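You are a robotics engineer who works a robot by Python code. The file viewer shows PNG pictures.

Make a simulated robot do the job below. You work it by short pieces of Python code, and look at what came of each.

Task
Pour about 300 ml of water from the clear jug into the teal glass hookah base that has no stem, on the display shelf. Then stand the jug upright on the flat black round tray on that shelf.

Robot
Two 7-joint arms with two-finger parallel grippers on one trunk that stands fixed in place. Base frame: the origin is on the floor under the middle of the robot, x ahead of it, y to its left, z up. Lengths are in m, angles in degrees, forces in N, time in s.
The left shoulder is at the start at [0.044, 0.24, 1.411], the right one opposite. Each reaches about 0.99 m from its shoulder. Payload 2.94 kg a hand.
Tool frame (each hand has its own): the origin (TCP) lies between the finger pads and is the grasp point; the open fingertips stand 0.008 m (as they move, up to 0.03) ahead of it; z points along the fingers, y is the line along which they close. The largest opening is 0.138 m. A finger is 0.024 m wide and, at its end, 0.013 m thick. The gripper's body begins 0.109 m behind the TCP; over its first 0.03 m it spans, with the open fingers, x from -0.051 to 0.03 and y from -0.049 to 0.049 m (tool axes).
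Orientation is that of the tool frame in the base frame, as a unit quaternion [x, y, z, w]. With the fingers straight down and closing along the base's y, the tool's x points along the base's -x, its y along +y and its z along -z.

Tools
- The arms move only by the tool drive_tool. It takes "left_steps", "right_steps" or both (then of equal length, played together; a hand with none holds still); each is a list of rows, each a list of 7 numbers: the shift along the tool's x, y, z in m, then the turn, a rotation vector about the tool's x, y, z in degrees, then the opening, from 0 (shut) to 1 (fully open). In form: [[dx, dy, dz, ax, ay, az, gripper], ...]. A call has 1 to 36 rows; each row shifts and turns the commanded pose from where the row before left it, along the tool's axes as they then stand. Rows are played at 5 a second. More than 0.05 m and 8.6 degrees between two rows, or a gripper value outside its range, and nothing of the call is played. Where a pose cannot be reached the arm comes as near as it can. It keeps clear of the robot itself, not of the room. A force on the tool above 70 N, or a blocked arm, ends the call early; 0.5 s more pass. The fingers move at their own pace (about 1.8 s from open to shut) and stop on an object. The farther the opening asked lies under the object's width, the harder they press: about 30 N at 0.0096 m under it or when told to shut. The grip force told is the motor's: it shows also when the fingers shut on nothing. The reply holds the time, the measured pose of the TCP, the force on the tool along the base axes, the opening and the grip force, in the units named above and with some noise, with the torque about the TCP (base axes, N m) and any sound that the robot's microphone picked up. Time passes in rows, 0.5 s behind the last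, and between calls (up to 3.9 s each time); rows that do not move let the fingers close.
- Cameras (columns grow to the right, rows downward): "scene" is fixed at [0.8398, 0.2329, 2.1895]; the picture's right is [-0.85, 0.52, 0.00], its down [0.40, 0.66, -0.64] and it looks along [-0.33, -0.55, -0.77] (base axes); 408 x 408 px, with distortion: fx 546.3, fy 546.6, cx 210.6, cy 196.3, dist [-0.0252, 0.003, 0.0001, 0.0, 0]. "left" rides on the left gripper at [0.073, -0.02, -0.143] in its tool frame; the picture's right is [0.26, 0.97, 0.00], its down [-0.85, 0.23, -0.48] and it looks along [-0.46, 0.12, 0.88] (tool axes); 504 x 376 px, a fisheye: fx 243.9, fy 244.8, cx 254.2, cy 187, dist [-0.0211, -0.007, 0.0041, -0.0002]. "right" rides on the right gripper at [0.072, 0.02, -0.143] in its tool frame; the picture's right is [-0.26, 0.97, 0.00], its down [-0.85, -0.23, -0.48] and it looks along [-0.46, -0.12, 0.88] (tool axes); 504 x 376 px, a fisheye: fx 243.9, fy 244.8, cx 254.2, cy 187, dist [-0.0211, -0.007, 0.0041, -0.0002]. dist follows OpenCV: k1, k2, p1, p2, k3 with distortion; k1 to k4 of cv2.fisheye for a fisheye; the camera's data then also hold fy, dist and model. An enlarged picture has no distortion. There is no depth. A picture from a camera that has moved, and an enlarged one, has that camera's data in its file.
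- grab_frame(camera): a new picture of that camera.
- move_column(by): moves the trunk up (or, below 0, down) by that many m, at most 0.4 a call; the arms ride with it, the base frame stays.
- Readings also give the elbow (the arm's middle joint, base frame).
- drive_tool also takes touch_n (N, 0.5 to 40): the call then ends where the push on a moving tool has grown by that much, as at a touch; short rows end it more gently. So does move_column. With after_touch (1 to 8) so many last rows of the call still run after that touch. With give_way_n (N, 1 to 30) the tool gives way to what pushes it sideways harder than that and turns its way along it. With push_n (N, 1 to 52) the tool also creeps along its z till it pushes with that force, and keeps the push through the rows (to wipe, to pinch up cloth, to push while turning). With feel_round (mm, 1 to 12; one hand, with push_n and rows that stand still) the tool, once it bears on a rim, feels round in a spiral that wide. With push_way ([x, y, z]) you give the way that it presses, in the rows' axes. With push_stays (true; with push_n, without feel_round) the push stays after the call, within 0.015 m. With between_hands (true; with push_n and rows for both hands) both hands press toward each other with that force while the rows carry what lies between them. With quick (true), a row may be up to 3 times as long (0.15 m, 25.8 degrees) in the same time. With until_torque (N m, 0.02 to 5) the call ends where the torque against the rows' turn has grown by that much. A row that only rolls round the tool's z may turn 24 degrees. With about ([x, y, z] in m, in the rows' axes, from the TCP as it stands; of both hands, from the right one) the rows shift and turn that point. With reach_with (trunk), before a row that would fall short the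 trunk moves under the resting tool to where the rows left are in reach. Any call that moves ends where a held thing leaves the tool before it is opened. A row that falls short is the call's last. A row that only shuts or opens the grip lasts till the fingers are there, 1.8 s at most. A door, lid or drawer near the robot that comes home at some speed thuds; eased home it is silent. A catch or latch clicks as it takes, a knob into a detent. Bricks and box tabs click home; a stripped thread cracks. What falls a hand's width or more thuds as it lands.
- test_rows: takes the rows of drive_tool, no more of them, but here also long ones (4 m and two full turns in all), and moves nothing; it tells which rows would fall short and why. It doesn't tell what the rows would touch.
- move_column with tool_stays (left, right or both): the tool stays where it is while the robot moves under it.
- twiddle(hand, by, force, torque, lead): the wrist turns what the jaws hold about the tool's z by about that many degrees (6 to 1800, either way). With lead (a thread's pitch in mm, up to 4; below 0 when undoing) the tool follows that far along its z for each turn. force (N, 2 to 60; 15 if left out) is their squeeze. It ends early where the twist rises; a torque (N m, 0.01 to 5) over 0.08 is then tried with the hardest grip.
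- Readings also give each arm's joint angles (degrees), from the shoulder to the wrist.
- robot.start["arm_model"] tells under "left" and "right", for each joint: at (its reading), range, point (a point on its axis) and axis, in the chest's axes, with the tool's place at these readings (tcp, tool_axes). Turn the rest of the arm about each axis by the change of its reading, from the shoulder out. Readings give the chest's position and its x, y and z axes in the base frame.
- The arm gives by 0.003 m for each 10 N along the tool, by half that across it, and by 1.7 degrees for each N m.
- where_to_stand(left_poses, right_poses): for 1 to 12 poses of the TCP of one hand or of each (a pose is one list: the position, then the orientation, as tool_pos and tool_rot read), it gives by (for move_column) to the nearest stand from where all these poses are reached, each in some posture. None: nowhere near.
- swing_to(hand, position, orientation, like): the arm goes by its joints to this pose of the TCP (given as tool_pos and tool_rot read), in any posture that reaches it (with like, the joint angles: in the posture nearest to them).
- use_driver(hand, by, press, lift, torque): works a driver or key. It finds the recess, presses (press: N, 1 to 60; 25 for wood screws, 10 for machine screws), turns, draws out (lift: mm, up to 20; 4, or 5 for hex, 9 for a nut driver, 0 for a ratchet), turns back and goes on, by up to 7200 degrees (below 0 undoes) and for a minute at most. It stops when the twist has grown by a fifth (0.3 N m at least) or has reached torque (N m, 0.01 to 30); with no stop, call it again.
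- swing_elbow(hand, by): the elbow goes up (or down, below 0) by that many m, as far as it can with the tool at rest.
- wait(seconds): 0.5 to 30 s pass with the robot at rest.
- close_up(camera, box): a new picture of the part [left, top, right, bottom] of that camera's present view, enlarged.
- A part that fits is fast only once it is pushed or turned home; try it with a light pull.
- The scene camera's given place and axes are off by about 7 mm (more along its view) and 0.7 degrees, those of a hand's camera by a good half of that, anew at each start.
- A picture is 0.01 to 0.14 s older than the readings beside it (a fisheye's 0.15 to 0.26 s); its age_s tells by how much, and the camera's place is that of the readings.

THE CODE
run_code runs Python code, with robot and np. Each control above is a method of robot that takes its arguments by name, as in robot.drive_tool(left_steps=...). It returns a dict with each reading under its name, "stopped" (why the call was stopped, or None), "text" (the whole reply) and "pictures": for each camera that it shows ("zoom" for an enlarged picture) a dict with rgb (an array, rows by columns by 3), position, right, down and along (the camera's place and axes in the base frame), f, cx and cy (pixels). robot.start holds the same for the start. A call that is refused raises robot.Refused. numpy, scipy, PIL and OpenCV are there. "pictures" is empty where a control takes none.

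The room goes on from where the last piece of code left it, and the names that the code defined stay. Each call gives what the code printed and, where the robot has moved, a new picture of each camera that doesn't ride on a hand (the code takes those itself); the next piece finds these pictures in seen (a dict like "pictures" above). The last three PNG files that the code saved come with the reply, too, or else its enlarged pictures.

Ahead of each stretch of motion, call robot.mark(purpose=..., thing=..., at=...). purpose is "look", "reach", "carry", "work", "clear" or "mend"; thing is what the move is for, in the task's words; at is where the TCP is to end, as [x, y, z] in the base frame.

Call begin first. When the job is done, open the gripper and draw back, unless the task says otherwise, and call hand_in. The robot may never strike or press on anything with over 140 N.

Request:
begin()

```text
The code runs in /workdir/runs/start0.
time: 0.0
left_tool_pos: [0.51, 0.0002, 1.4144]
left_tool_rot: [0.001, 1.0, -0.001, 0.0]
left_ft_force: [-0.2, -0.2, 0.3]
left_ft_torque: [-0.01, -0.05, 0.02]
left_finger_gap: 0.1381
left_grip_force: 0.2
left_joint angles: [112.2, 41.3, -66.5, 93.6, 117.9, -102.1, 81.5]
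left_elbow: [0.3696, 0.3188, 1.5808]
right_tool_pos: [0.1835, -0.6603, 1.3782]
right_tool_rot: [0.0, 1.0, 0.001, 0.0]
right_ft_force: [-0.5, -0.2, 0.1]
right_ft_torque: [-0.02, 0.02, -0.03]
right_finger_gap: 0.138
right_grip_force: 0.0
right_joint angles: [121.3, 36.9, 83.6, 113.6, 53.5, 87.9, 50.3]
right_elbow: [0.335, -0.3348, 1.6312]
trunk travel left (down, up): [-0.553, 0.181]
chest position: [0.003, 0.0003, 1.3831]
chest axes: [[1.0, 0.0, -0.0094], [0.0, 1.0, 0.0003], [0.0094, -0.0003, 1.0]]
at 0 s; pictures: scene
```

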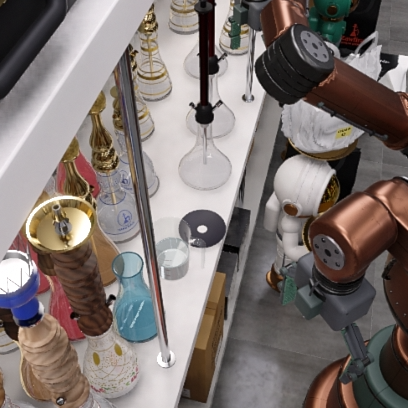

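```python
from PIL import Image
import json
print(robot.start.keys())
print(robot.start['arm_model'])
def save(p,name):
    Image.fromarray(p['rgb']).save(name)
S=robot.start['pictures']['scene']
print({k:v for k,v in S.items() if k!='rgb'})
z=robot.close_up(camera='scene',box=[90,190,250,370]); Z0=z['pictures']['zoom']; save(Z0,'z0.png')
print({k:v for k,v in Z0.items() if k!='rgb'},Z0['rgb'].shape)
l=robot.grab_frame(camera='left'); L0=l['pictures']['left']; save(L0,'l0.png')
r=robot.grab_frame(camera='right'); R0=r['pictures']['right']; save(R0,'r0.png')
print({k:v for k,v in L0.items() if k!='rgb'})
print({k:v for k,v in R0.items() if k!='rgb'})
```

```text
dict_keys(['stopped', 'text', 'time', 'left_tool_pos', 'left_tool_rot', 'left_ft_force', 'left_ft_torque', 'left_finger_gap', 'left_grip_force', 'left_joint angles', 'left_elbow', 'right_tool_pos', 'right_tool_rot', 'right_ft_force', 'right_ft_torque', 'right_finger_gap', 'right_grip_force', 'right_joint angles', 'right_elbow', 'trunk travel left (down, up)', 'chest position', 'chest axes', 'pictures', 'arm_model'])
{'left': {'at': [112.23, 41.26, -66.54, 93.56, 117.89, -102.1, 81.47], 'range': [[-66.0, 170.0], [-23.0, 147.0], [-147.0, 147.0], [2.0, 144.0], [-164.0, 164.0], [-115.0, 115.0], [-172.0, 172.0]], 'point': [[0.0196, 0.1753, 0.0001], [0.0398, 0.2404, 0.0289], [0.1348, 0.2727, 0.0795], [0.3624, 0.3179, 0.2052], [0.4054, 0.2182, 0.2433], [0.5037, 0.0007, 0.2936], [0.5042, 0.0007, 0.2386]], 'axis': [[0.0001, -0.9554, -0.2953], [-0.3785, -0.2733, 0.8843], [-0.8451, -0.2877, -0.4507], [0.4975, -0.1146, -0.8598], [-0.1429, 0.9669, -0.2116], [-0.989, -0.148, -0.0084], [-0.0087, 0.0008, 1.0]], 'slides': [False, False, False, False, False, False, False], 'tcp': [0.5059, 0.0005, 0.0366], 'tool_axes': [[-1.0, 0.0003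, -0.0087], [0.0004, 1.0, -0.0008], [0.0087, -0.0008, -1.0]]}, 'right': {'at': [121.27, 36.93, 83.6, 113.6, 53.53, 87.88, 50.3], 'range': [[-66.0, 170.0], [-23.0, 147.0], [-147.0, 147.0], [2.0, 144.0], [-164.0, 164.0], [-115.0, 115.0], [-172.0, 172.0]], 'point': [[0.0196, -0.1746, 0.0002], [0.0383, -0.2387, 0.0319], [0.1286, -0.2587, 0.0956], [0.3285, -0.3345, 0.2505], [0.2769, -0.4363, 0.2648], [0.1774, -0.6588, 0.2553], [0.1779, -0.6589, 0.2003]], 'axis': [[-0.0001, -0.9553, 0.2958], [0.5192, -0.2528, -0.8164], [0.8044, -0.1782, 0.5668], [0.4838, -0.3572, -0.799], [-0.638, -0.7689, -0.0426], [0.7693, -0.6388, 0.0075], [0.0094, -0.0004, -1.0]], 'slides': [False, False, False, False, False, False, False], 'tcp': [0.1798, -0.6589, -0.0017], 'tool_axes': [[-1.0, 0.0, -0.0094], [0.0, 1.0, -0.0004], [0.0094, -0.0004, -1.0]]}}
{'position': array([0.8398, 0.2329, 2.1895]), 'right': array([-0.855 ,  0.5187,  0.    ]), 'down': array([ 0.3995,  0.6585, -0.6377]), 'along': array([-0.3308, -0.5452, -0.7703]), 'f': 546.3, 'cx': 210.6, 'cy': 196.3, 'fy': 546.6, 'dist': array([-0.0252,  0.003 ,  0.0001,  0.    ,  0.    ]), 'model': 'radial', 'age_s': 0.04}
{'position': array([0.8398, 0.2329, 2.1895]), 'right': array([-0.855 ,  0.5187,  0.    ]), 'down': array([ 0.3995,  0.6585, -0.6377]), 'along': array([-0.3308, -0.5452, -0.7703]), 'f': 1234.8, 'cx': 296.0, 'cy': 14.1, 'age_s': 0.04} (408, 408, 3)
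{'position': array([ 0.4382, -0.0203,  1.5567]), 'right': array([-0.2625,  0.965 , -0.0012]), 'down': array([0.8487, 0.2316, 0.4755]), 'along': array([ 0.4592,  0.1238, -0.8797]), 'f': 243.9, 'cx': 254.2, 'cy': 187.0, 'fy': 244.8, 'dist': array([-0.0211, -0.007 ,  0.0041, -0.0002]), 'model': 'fisheye', 'age_s': 0.211}
{'position': array([ 0.1115, -0.6392,  1.5202]), 'right': array([2.621e-01, 9.651e-01, 4.000e-04]), 'down': array([ 0.8483, -0.2307,  0.4766]), 'along': array([ 0.46  , -0.1245, -0.8792]), 'f': 243.9, 'cx': 254.2, 'cy': 187.0, 'fy': 244.8, 'dist': array([-0.0211, -0.007 ,  0.0041, -0.0002]), 'model': 'fisheye', 'age_s': 0.247}
at 0 s; pictures: z0.png, l0.png, r0.png
```

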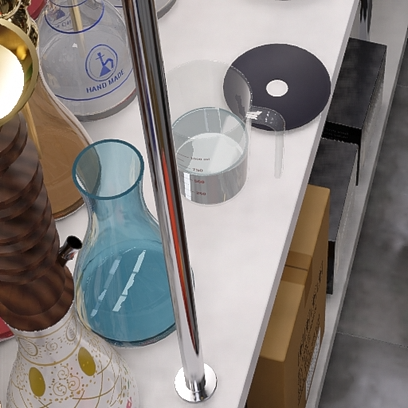

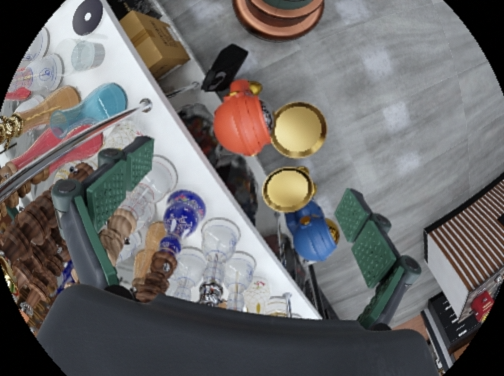

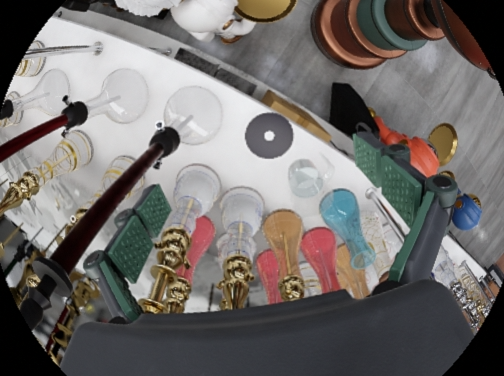

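```python
def cu(cam,box,name,scale=2):
    p=robot.close_up(camera=cam,box=box)['pictures']['zoom']
    im=Image.fromarray(p['rgb']); im=im.resize((im.width*scale,im.height*scale),Image.LANCZOS); im.save(name)
    print(name,p['rgb'].shape,{k:v for k,v in p.items() if k!='rgb'})
    return p
ZS=cu('scene',[140,195,240,295],'zs.png')
ZR=cu('right',[240,100,400,280],'zr.png')
ZL=cu('left',[30,0,170,140],'zl.png')
```

```text
zs.png (408, 408, 3) {'position': array([0.8398, 0.2329, 2.1895]), 'right': array([-0.855 ,  0.5187,  0.    ]), 'down': array([ 0.3995,  0.6585, -0.6377]), 'along': array([-0.3308, -0.5452, -0.7703]), 'f': 2225.4, 'cx': 288.0, 'cy': 5.6, 'age_s': 0.04}
zr.png (504, 504, 3) {'position': array([ 0.1115, -0.6392,  1.5202]), 'right': array([2.621e-01, 9.651e-01, 4.000e-04]), 'down': array([ 0.8483, -0.2307,  0.4766]), 'along': array([ 0.46  , -0.1245, -0.8792]), 'f': 559.0, 'cx': 63.3, 'cy': 242.4, 'age_s': 0.247}
zl.png (504, 504, 3) {'position': array([ 0.4382, -0.0203,  1.5567]), 'right': array([-0.2625,  0.965 , -0.0012]), 'down': array([0.8487, 0.2316, 0.4755]), 'along': array([ 0.4592,  0.1238, -0.8797]), 'f': 259.6, 'cx': 556.7, 'cy': 556.7, 'age_s': 0.211}
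at 0 s; pictures: zs.png, zr.png, zl.png
```

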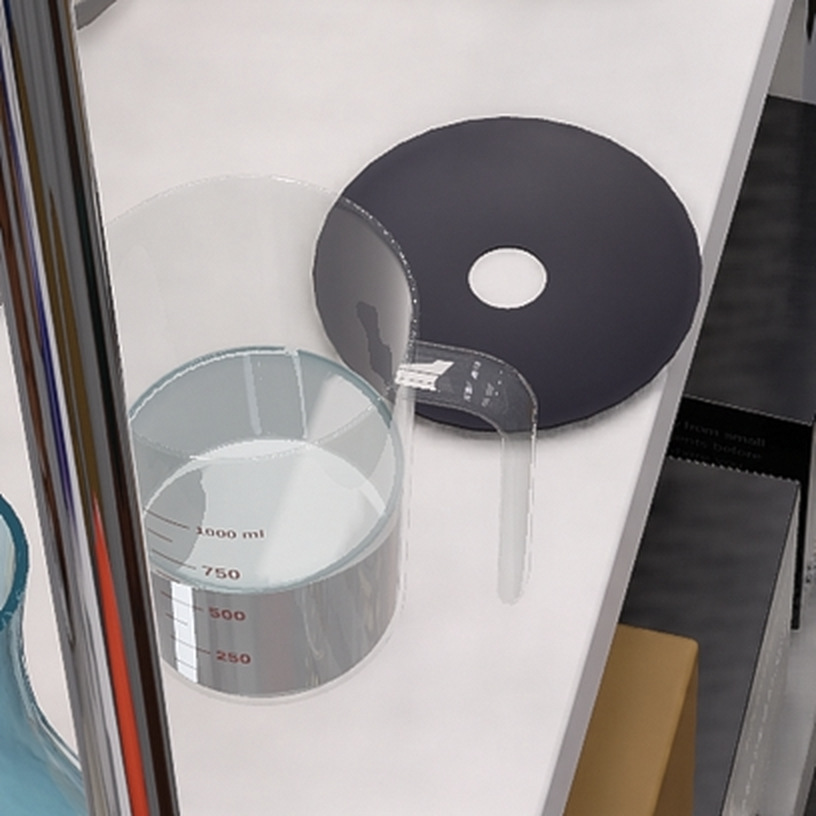

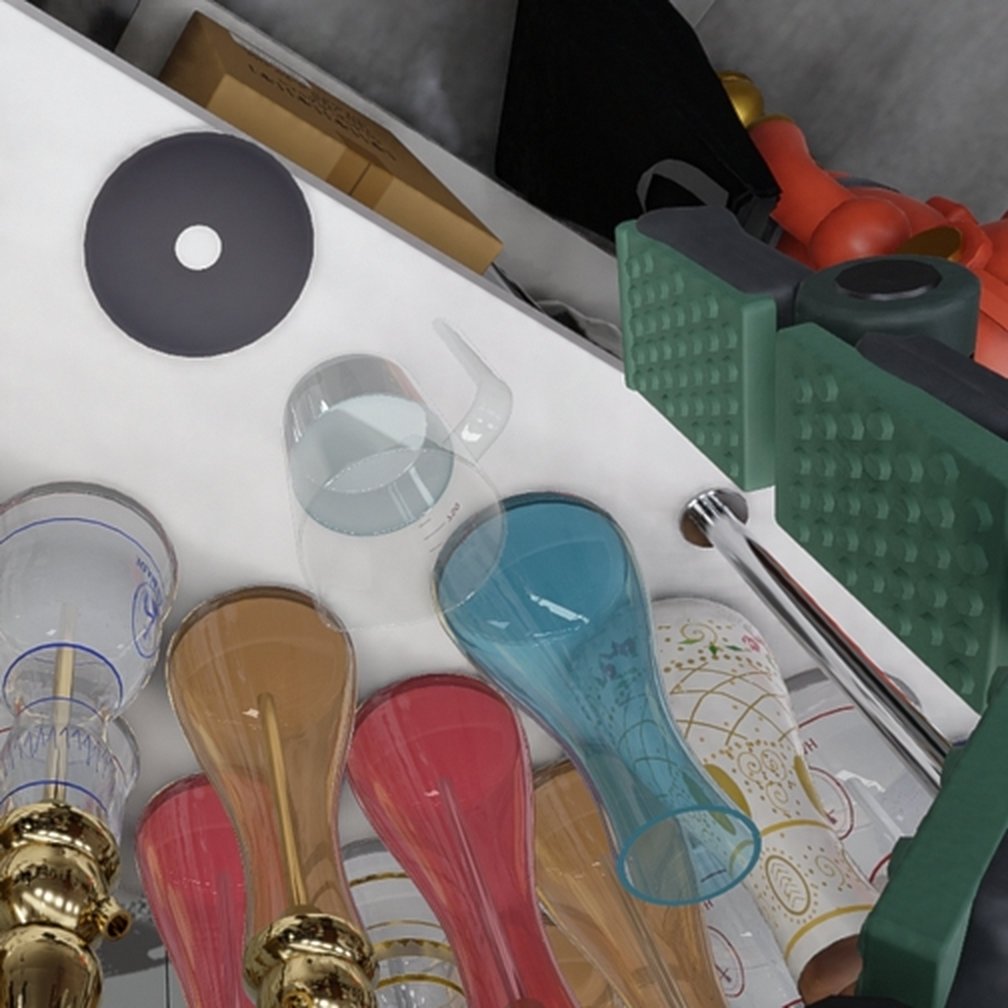

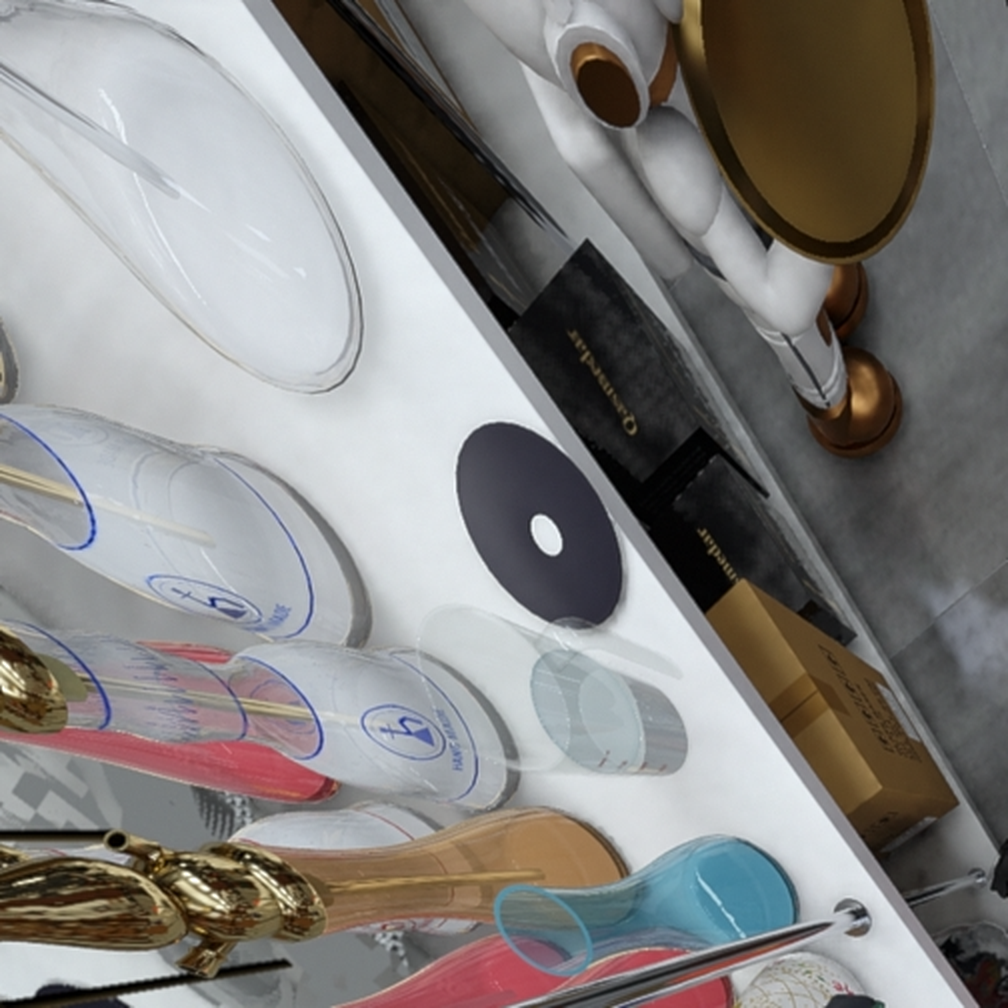

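```python
import cv2
from scipy.spatial.transform import Rotation as Rot
from scipy.optimize import least_squares
np.set_printoptions(precision=4,suppress=True,linewidth=150)
def ray(p,u,v,s=1):
    u=(u+0.5)/s-0.5; v=(v+0.5)/s-0.5
    fy=p.get('fy',p['f'])
    if 'model' in p:
        K=np.array([[p['f'],0,p['cx']],[0,fy,p['cy']],[0,0,1]])
        pt=np.array([[[u,v]]],float)
        if p['model']=='fisheye': x,y=cv2.fisheye.undistortPoints(pt,K,np.array(p['dist']))[0,0]
        else: x,y=cv2.undistortPoints(pt,K,np.array(p['dist']))[0,0]
    else: x=(u-p['cx'])/p['f']; y=(v-p['cy'])/fy
    d=x*p['right']+y*p['down']+p['along']
    return np.array(p['position']),d/np.linalg.norm(d)
def proj(p,X,s=1):
    X=np.atleast_2d(X)-p['position']
    c=np.stack([X@p['right'],X@p['down'],X@p['along']],1)
    fy=p.get('fy',p['f'])
    if p.get('model')=='fisheye':
        r=np.hypot(c[:,0],c[:,1]); th=np.arctan2(r,c[:,2]); k=p['dist']
        td=th*(1+k[0]*th**2+k[1]*th**4+k[2]*th**6+k[3]*th**8)
        x=c[:,0]/r*td;y=c[:,1]/r*td
    else:
        x=c[:,0]/c[:,2];y=c[:,1]/c[:,2]
        if 'model' in p:
            k=p['dist'];r2=x*x+y*y;g=1+k[0]*r2+k[1]*r2*r2;x=x*g;y=y*g
    return (np.stack([x*p['f']+p['cx'],y*fy+p['cy']],1)+0.5)*s-0.5
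def tri(*rays):
    A=np.zeros((3,3));b=np.zeros(3)
    for o,d in rays:
        M=np.eye(3)-np.outer(d,d);A+=M;b+=M@o
    X=np.linalg.solve(A,b)
    return X,[round(float(np.linalg.norm(np.cross(X-o,d))),4) for o,d in rays]
def onz(r,z):
    o,d=r; return o+d*(z-o[2])/d[2]
print('tray',tri(ray(ZS,508,278,2),ray(ZR,198,247,2),ray(ZL,546,534,2)))
print('mouth',tri(ray(Z0,107,169),ray(ZR,689,855,2),ray(ZL,543,929,2)))
print('pole foot',tri(ray(Z0,195,383),ray(ZR,714,517,2),ray(ZL,853,917,2)))
print('handle tip',tri(ray(ZS,510,600,2),ray(ZR,438,320,2),ray(ZL,682,676,2)))
print('water centre',tri(ray(ZS,262,468,2),ray(ZR,371,465,2),ray(ZL,588,711,2)))
```

```text
tray (array([ 0.3313, -0.6517,  0.8019]), [0.0044, 0.0037, 0.0047])
mouth (array([ 0.64  , -0.4713,  1.0865]), [0.0054, 0.0045, 0.0056])
pole foot (array([ 0.6303, -0.3326,  0.8041]), [0.0055, 0.006, 0.0063])
handle tip (array([ 0.4142, -0.5121,  0.8273]), [0.0032, 0.0058, 0.0059])
water centre (array([ 0.476 , -0.5759,  0.8793]), [0.0043, 0.0028, 0.0046])
at 0 s; pictures: none, as the robot has not moved
```

```python
ZS_all=cu('scene',[0,0,408,408],'a.png',3)
Image.fromarray(R0['rgb']).resize((1512,1128),Image.LANCZOS).save('b.png')
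Image.fromarray(L0['rgb']).resize((1512,1128),Image.LANCZOS).save('c.png')
```

```text
a.png (408, 408, 3) {'position': array([0.8398, 0.2329, 2.1895]), 'right': array([-0.855 ,  0.5187,  0.    ]), 'down': array([ 0.3995,  0.6585, -0.6377]), 'along': array([-0.3308, -0.5452, -0.7703]), 'f': 542.4, 'cx': 210.5, 'cy': 196.2, 'age_s': 0.04}
at 0 s; pictures: a.png, b.png, c.png
```

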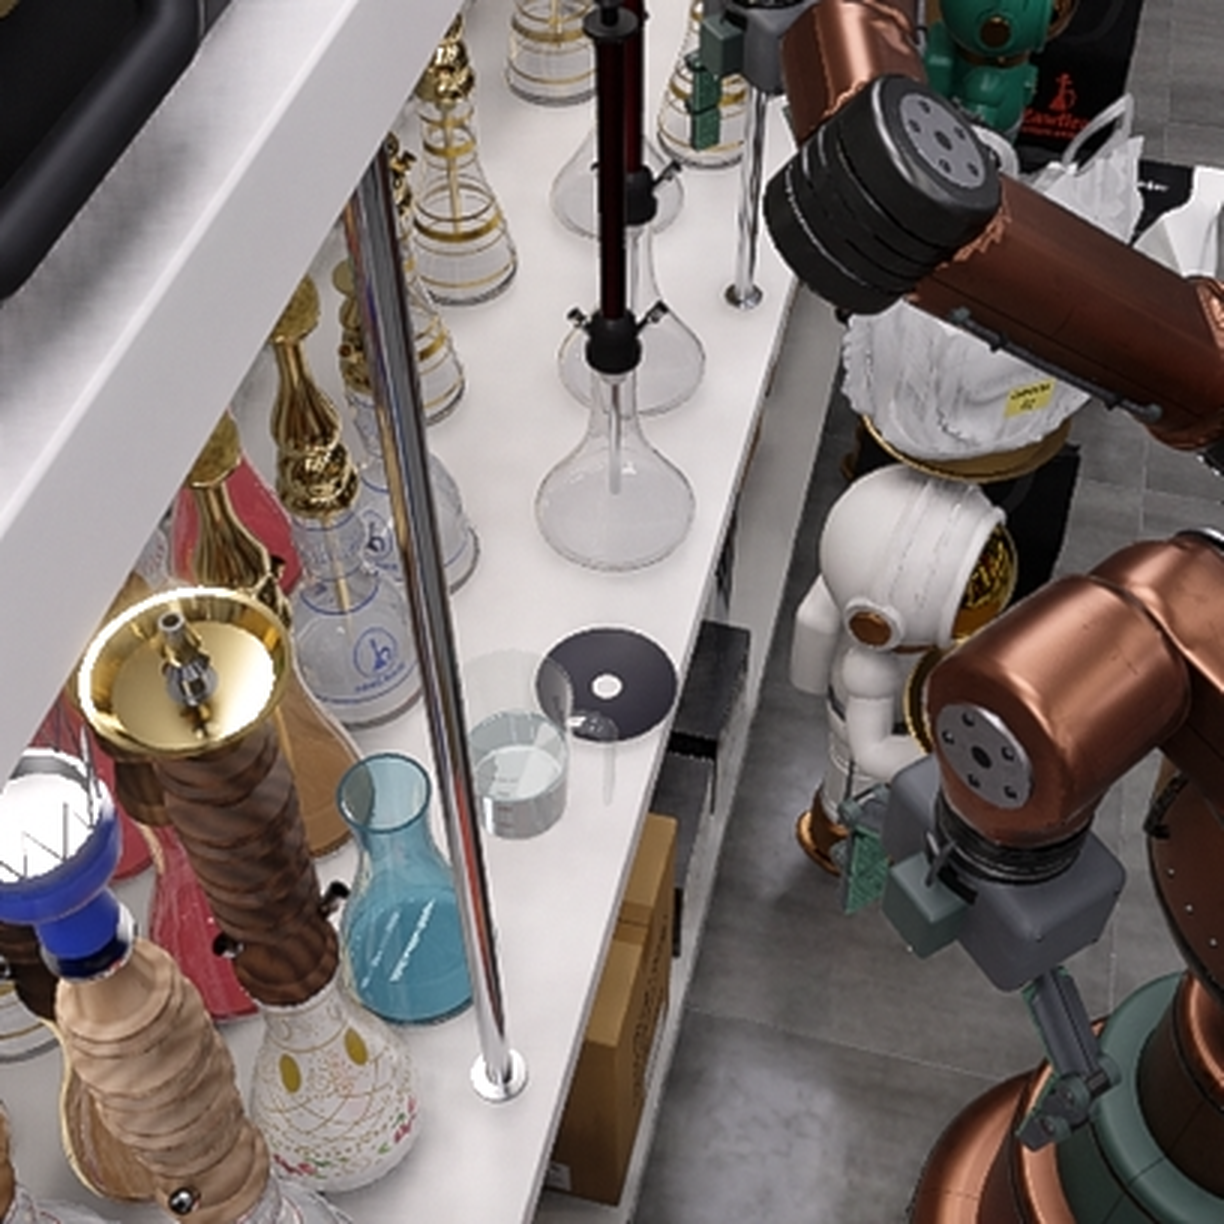

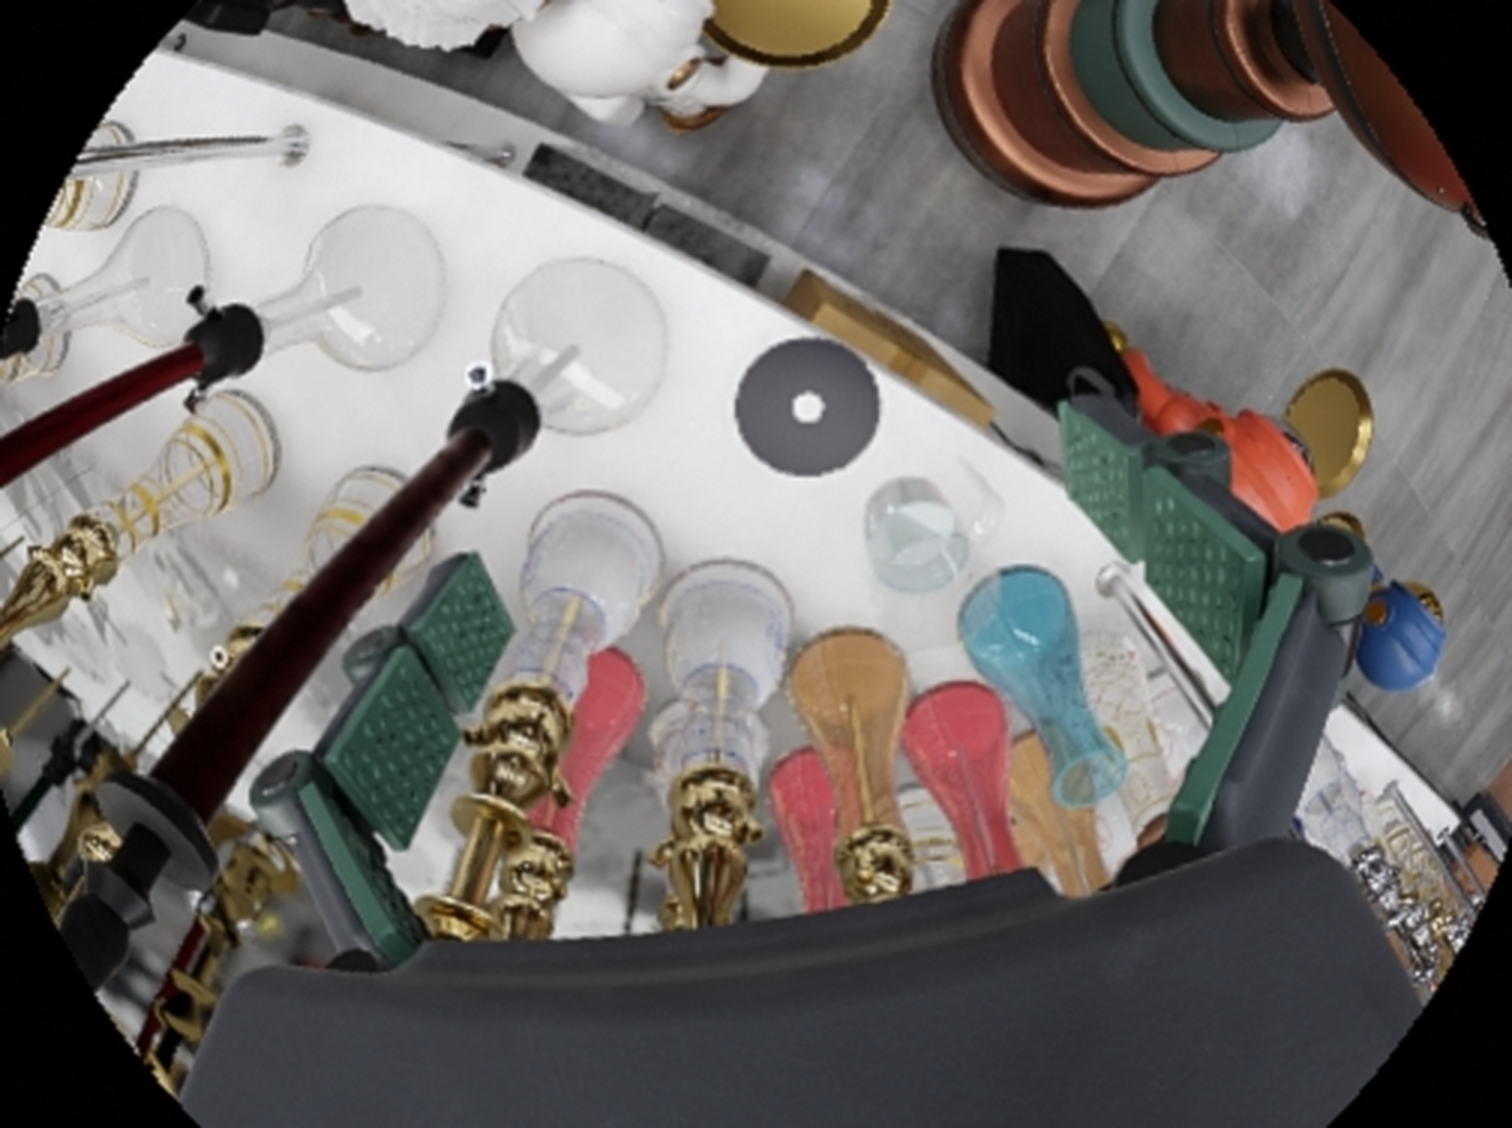

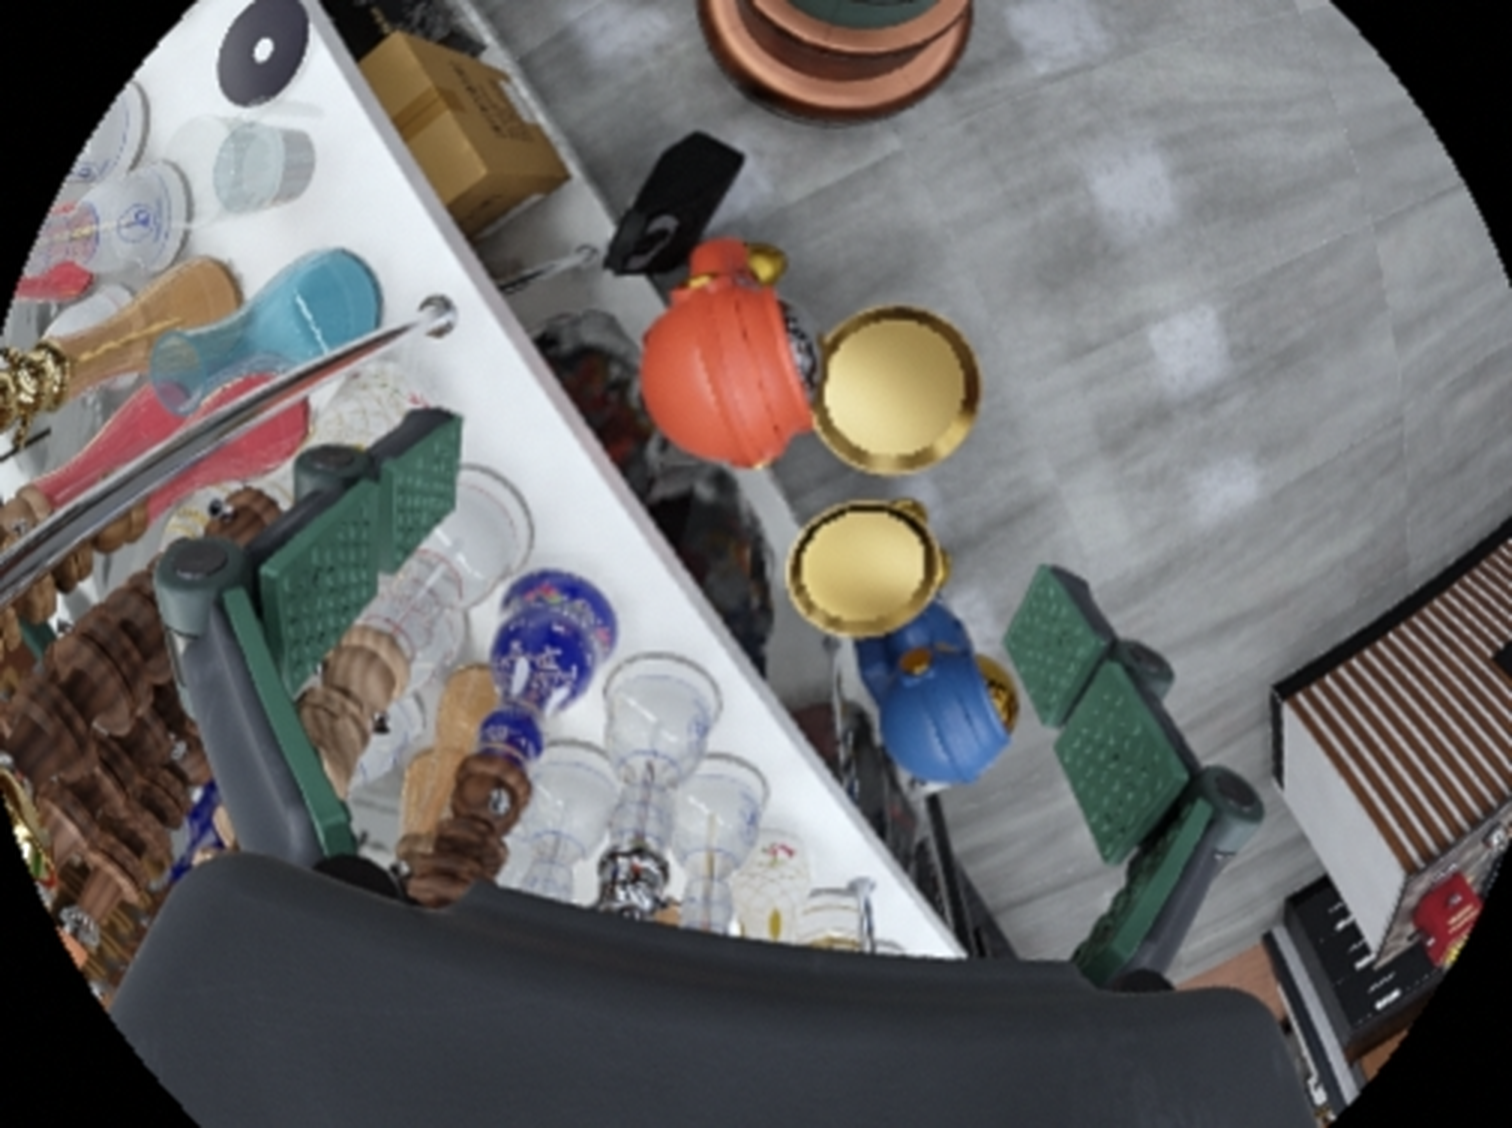

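```python
def enh(p,name,scale=2,lo=None,hi=None):
    a=p['rgb'].astype(float)
    if lo is not None: a=np.clip((a-lo)/(hi-lo),0,1)*255
    im=Image.fromarray(a.astype(np.uint8)); im=im.resize((int(im.width*scale),int(im.height*scale)),Image.LANCZOS); im.save(name)
def cuavg(cam,box,n=4):
    ps=[robot.close_up(camera=cam,box=box)['pictures']['zoom'] for i in range(n)]
    p=dict(ps[0]); p['rgb']=np.mean([q['rgb'] for q in ps],0)
    return p
JS=cuavg('scene',[145,210,221,286]); enh(JS,'a.png',3,110,250)
JR=cuavg('right',[280,150,340,210]); enh(JR,'b.png',2,110,250)
JL=cuavg('left',[48,20,118,90]); enh(JL,'c.png',2,110,250)
for p in (JS,JR,JL): print(p['rgb'].shape,p['f'],p['cx'],p['cy'])
```

```text
(408, 408, 3) 2929.6 352.1 -73.4
(504, 504, 3) 1880.2 -197.2 309.4
(504, 504, 3) 541.6 870.3 733.0
at 0 s; pictures: a.png, b.png, c.png
```

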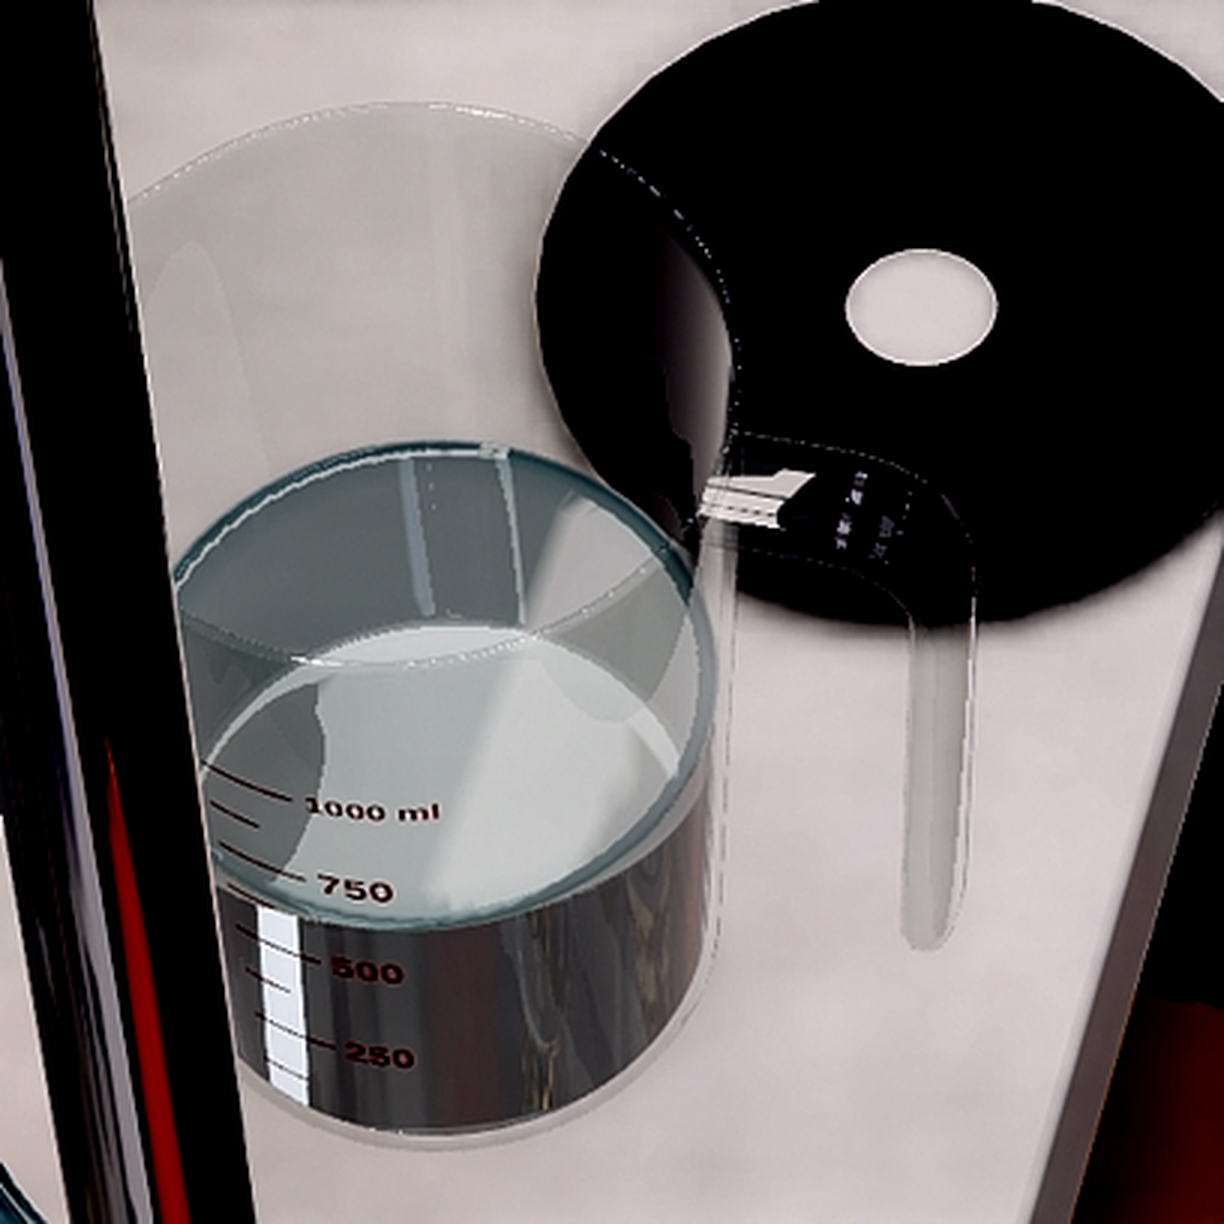

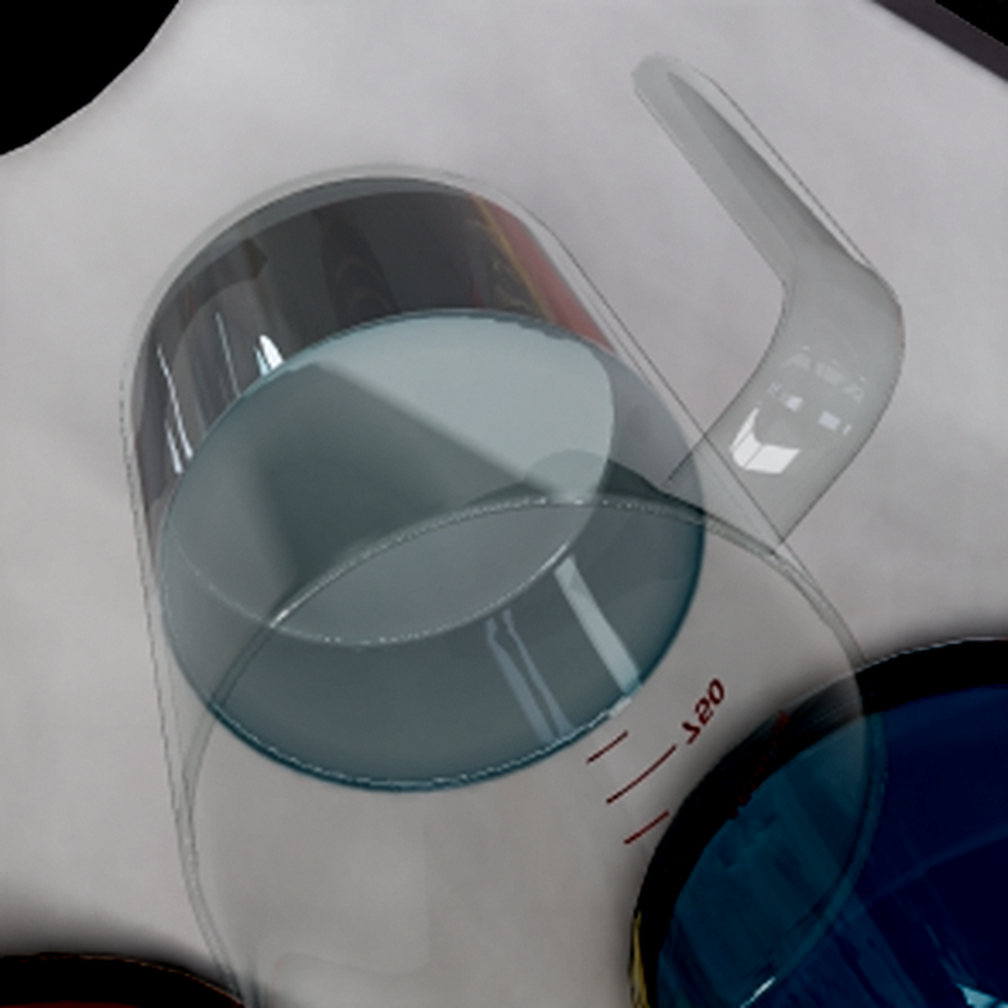

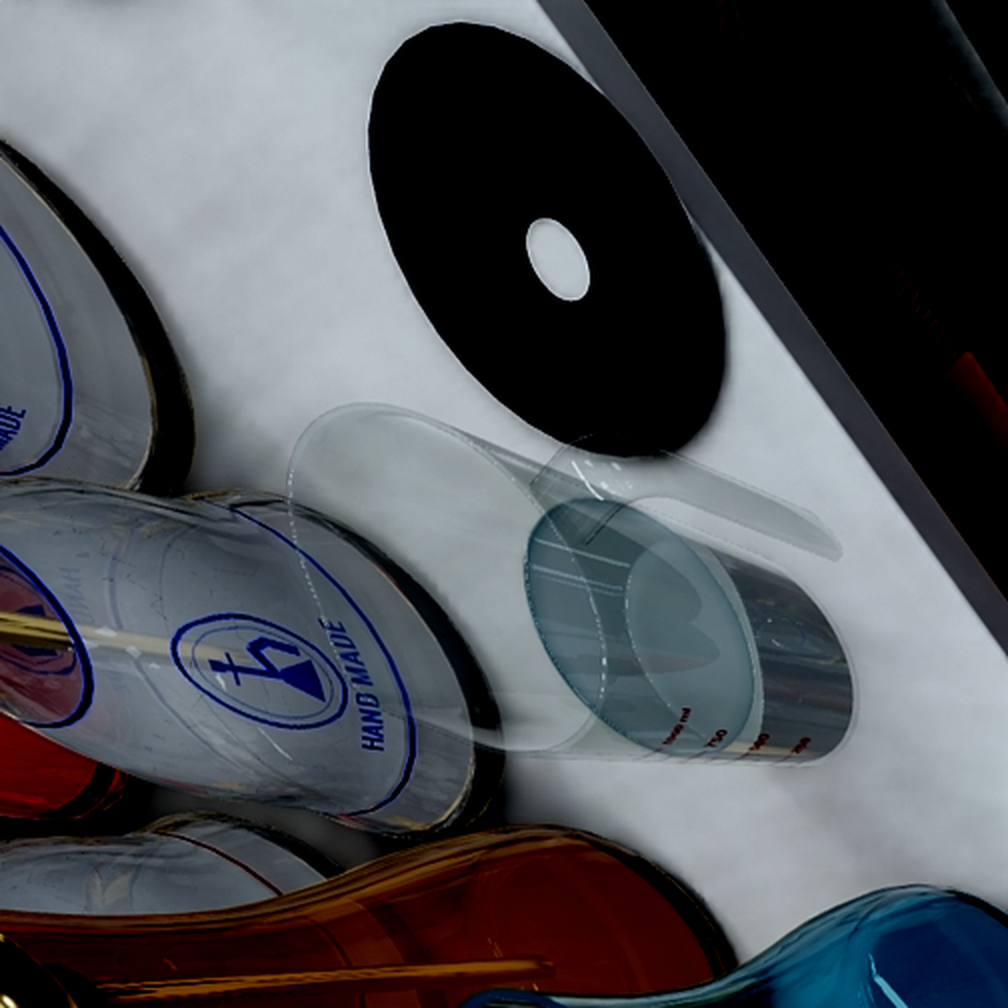

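```python
JR2=cuavg('right',[280,165,345,230]); enh(JR2,'a.png',2,100,230)
MR=cuavg('right',[335,228,395,288]); enh(MR,'b.png',2)
MS=cuavg('scene',[100,245,200,375]); enh(MS,'c.png',3)
for p in (JR2,MR,MS): print(p['rgb'].shape,p['f'],p['cx'],p['cy'])
```

```text
(504, 504, 3) 1735.0 -184.3 171.6
(504, 504, 3) 1389.5 -484.4 -223.7
(408, 408, 3) 1706.6 393.7 -152.1
at 0 s; pictures: a.png, b.png, c.png
```

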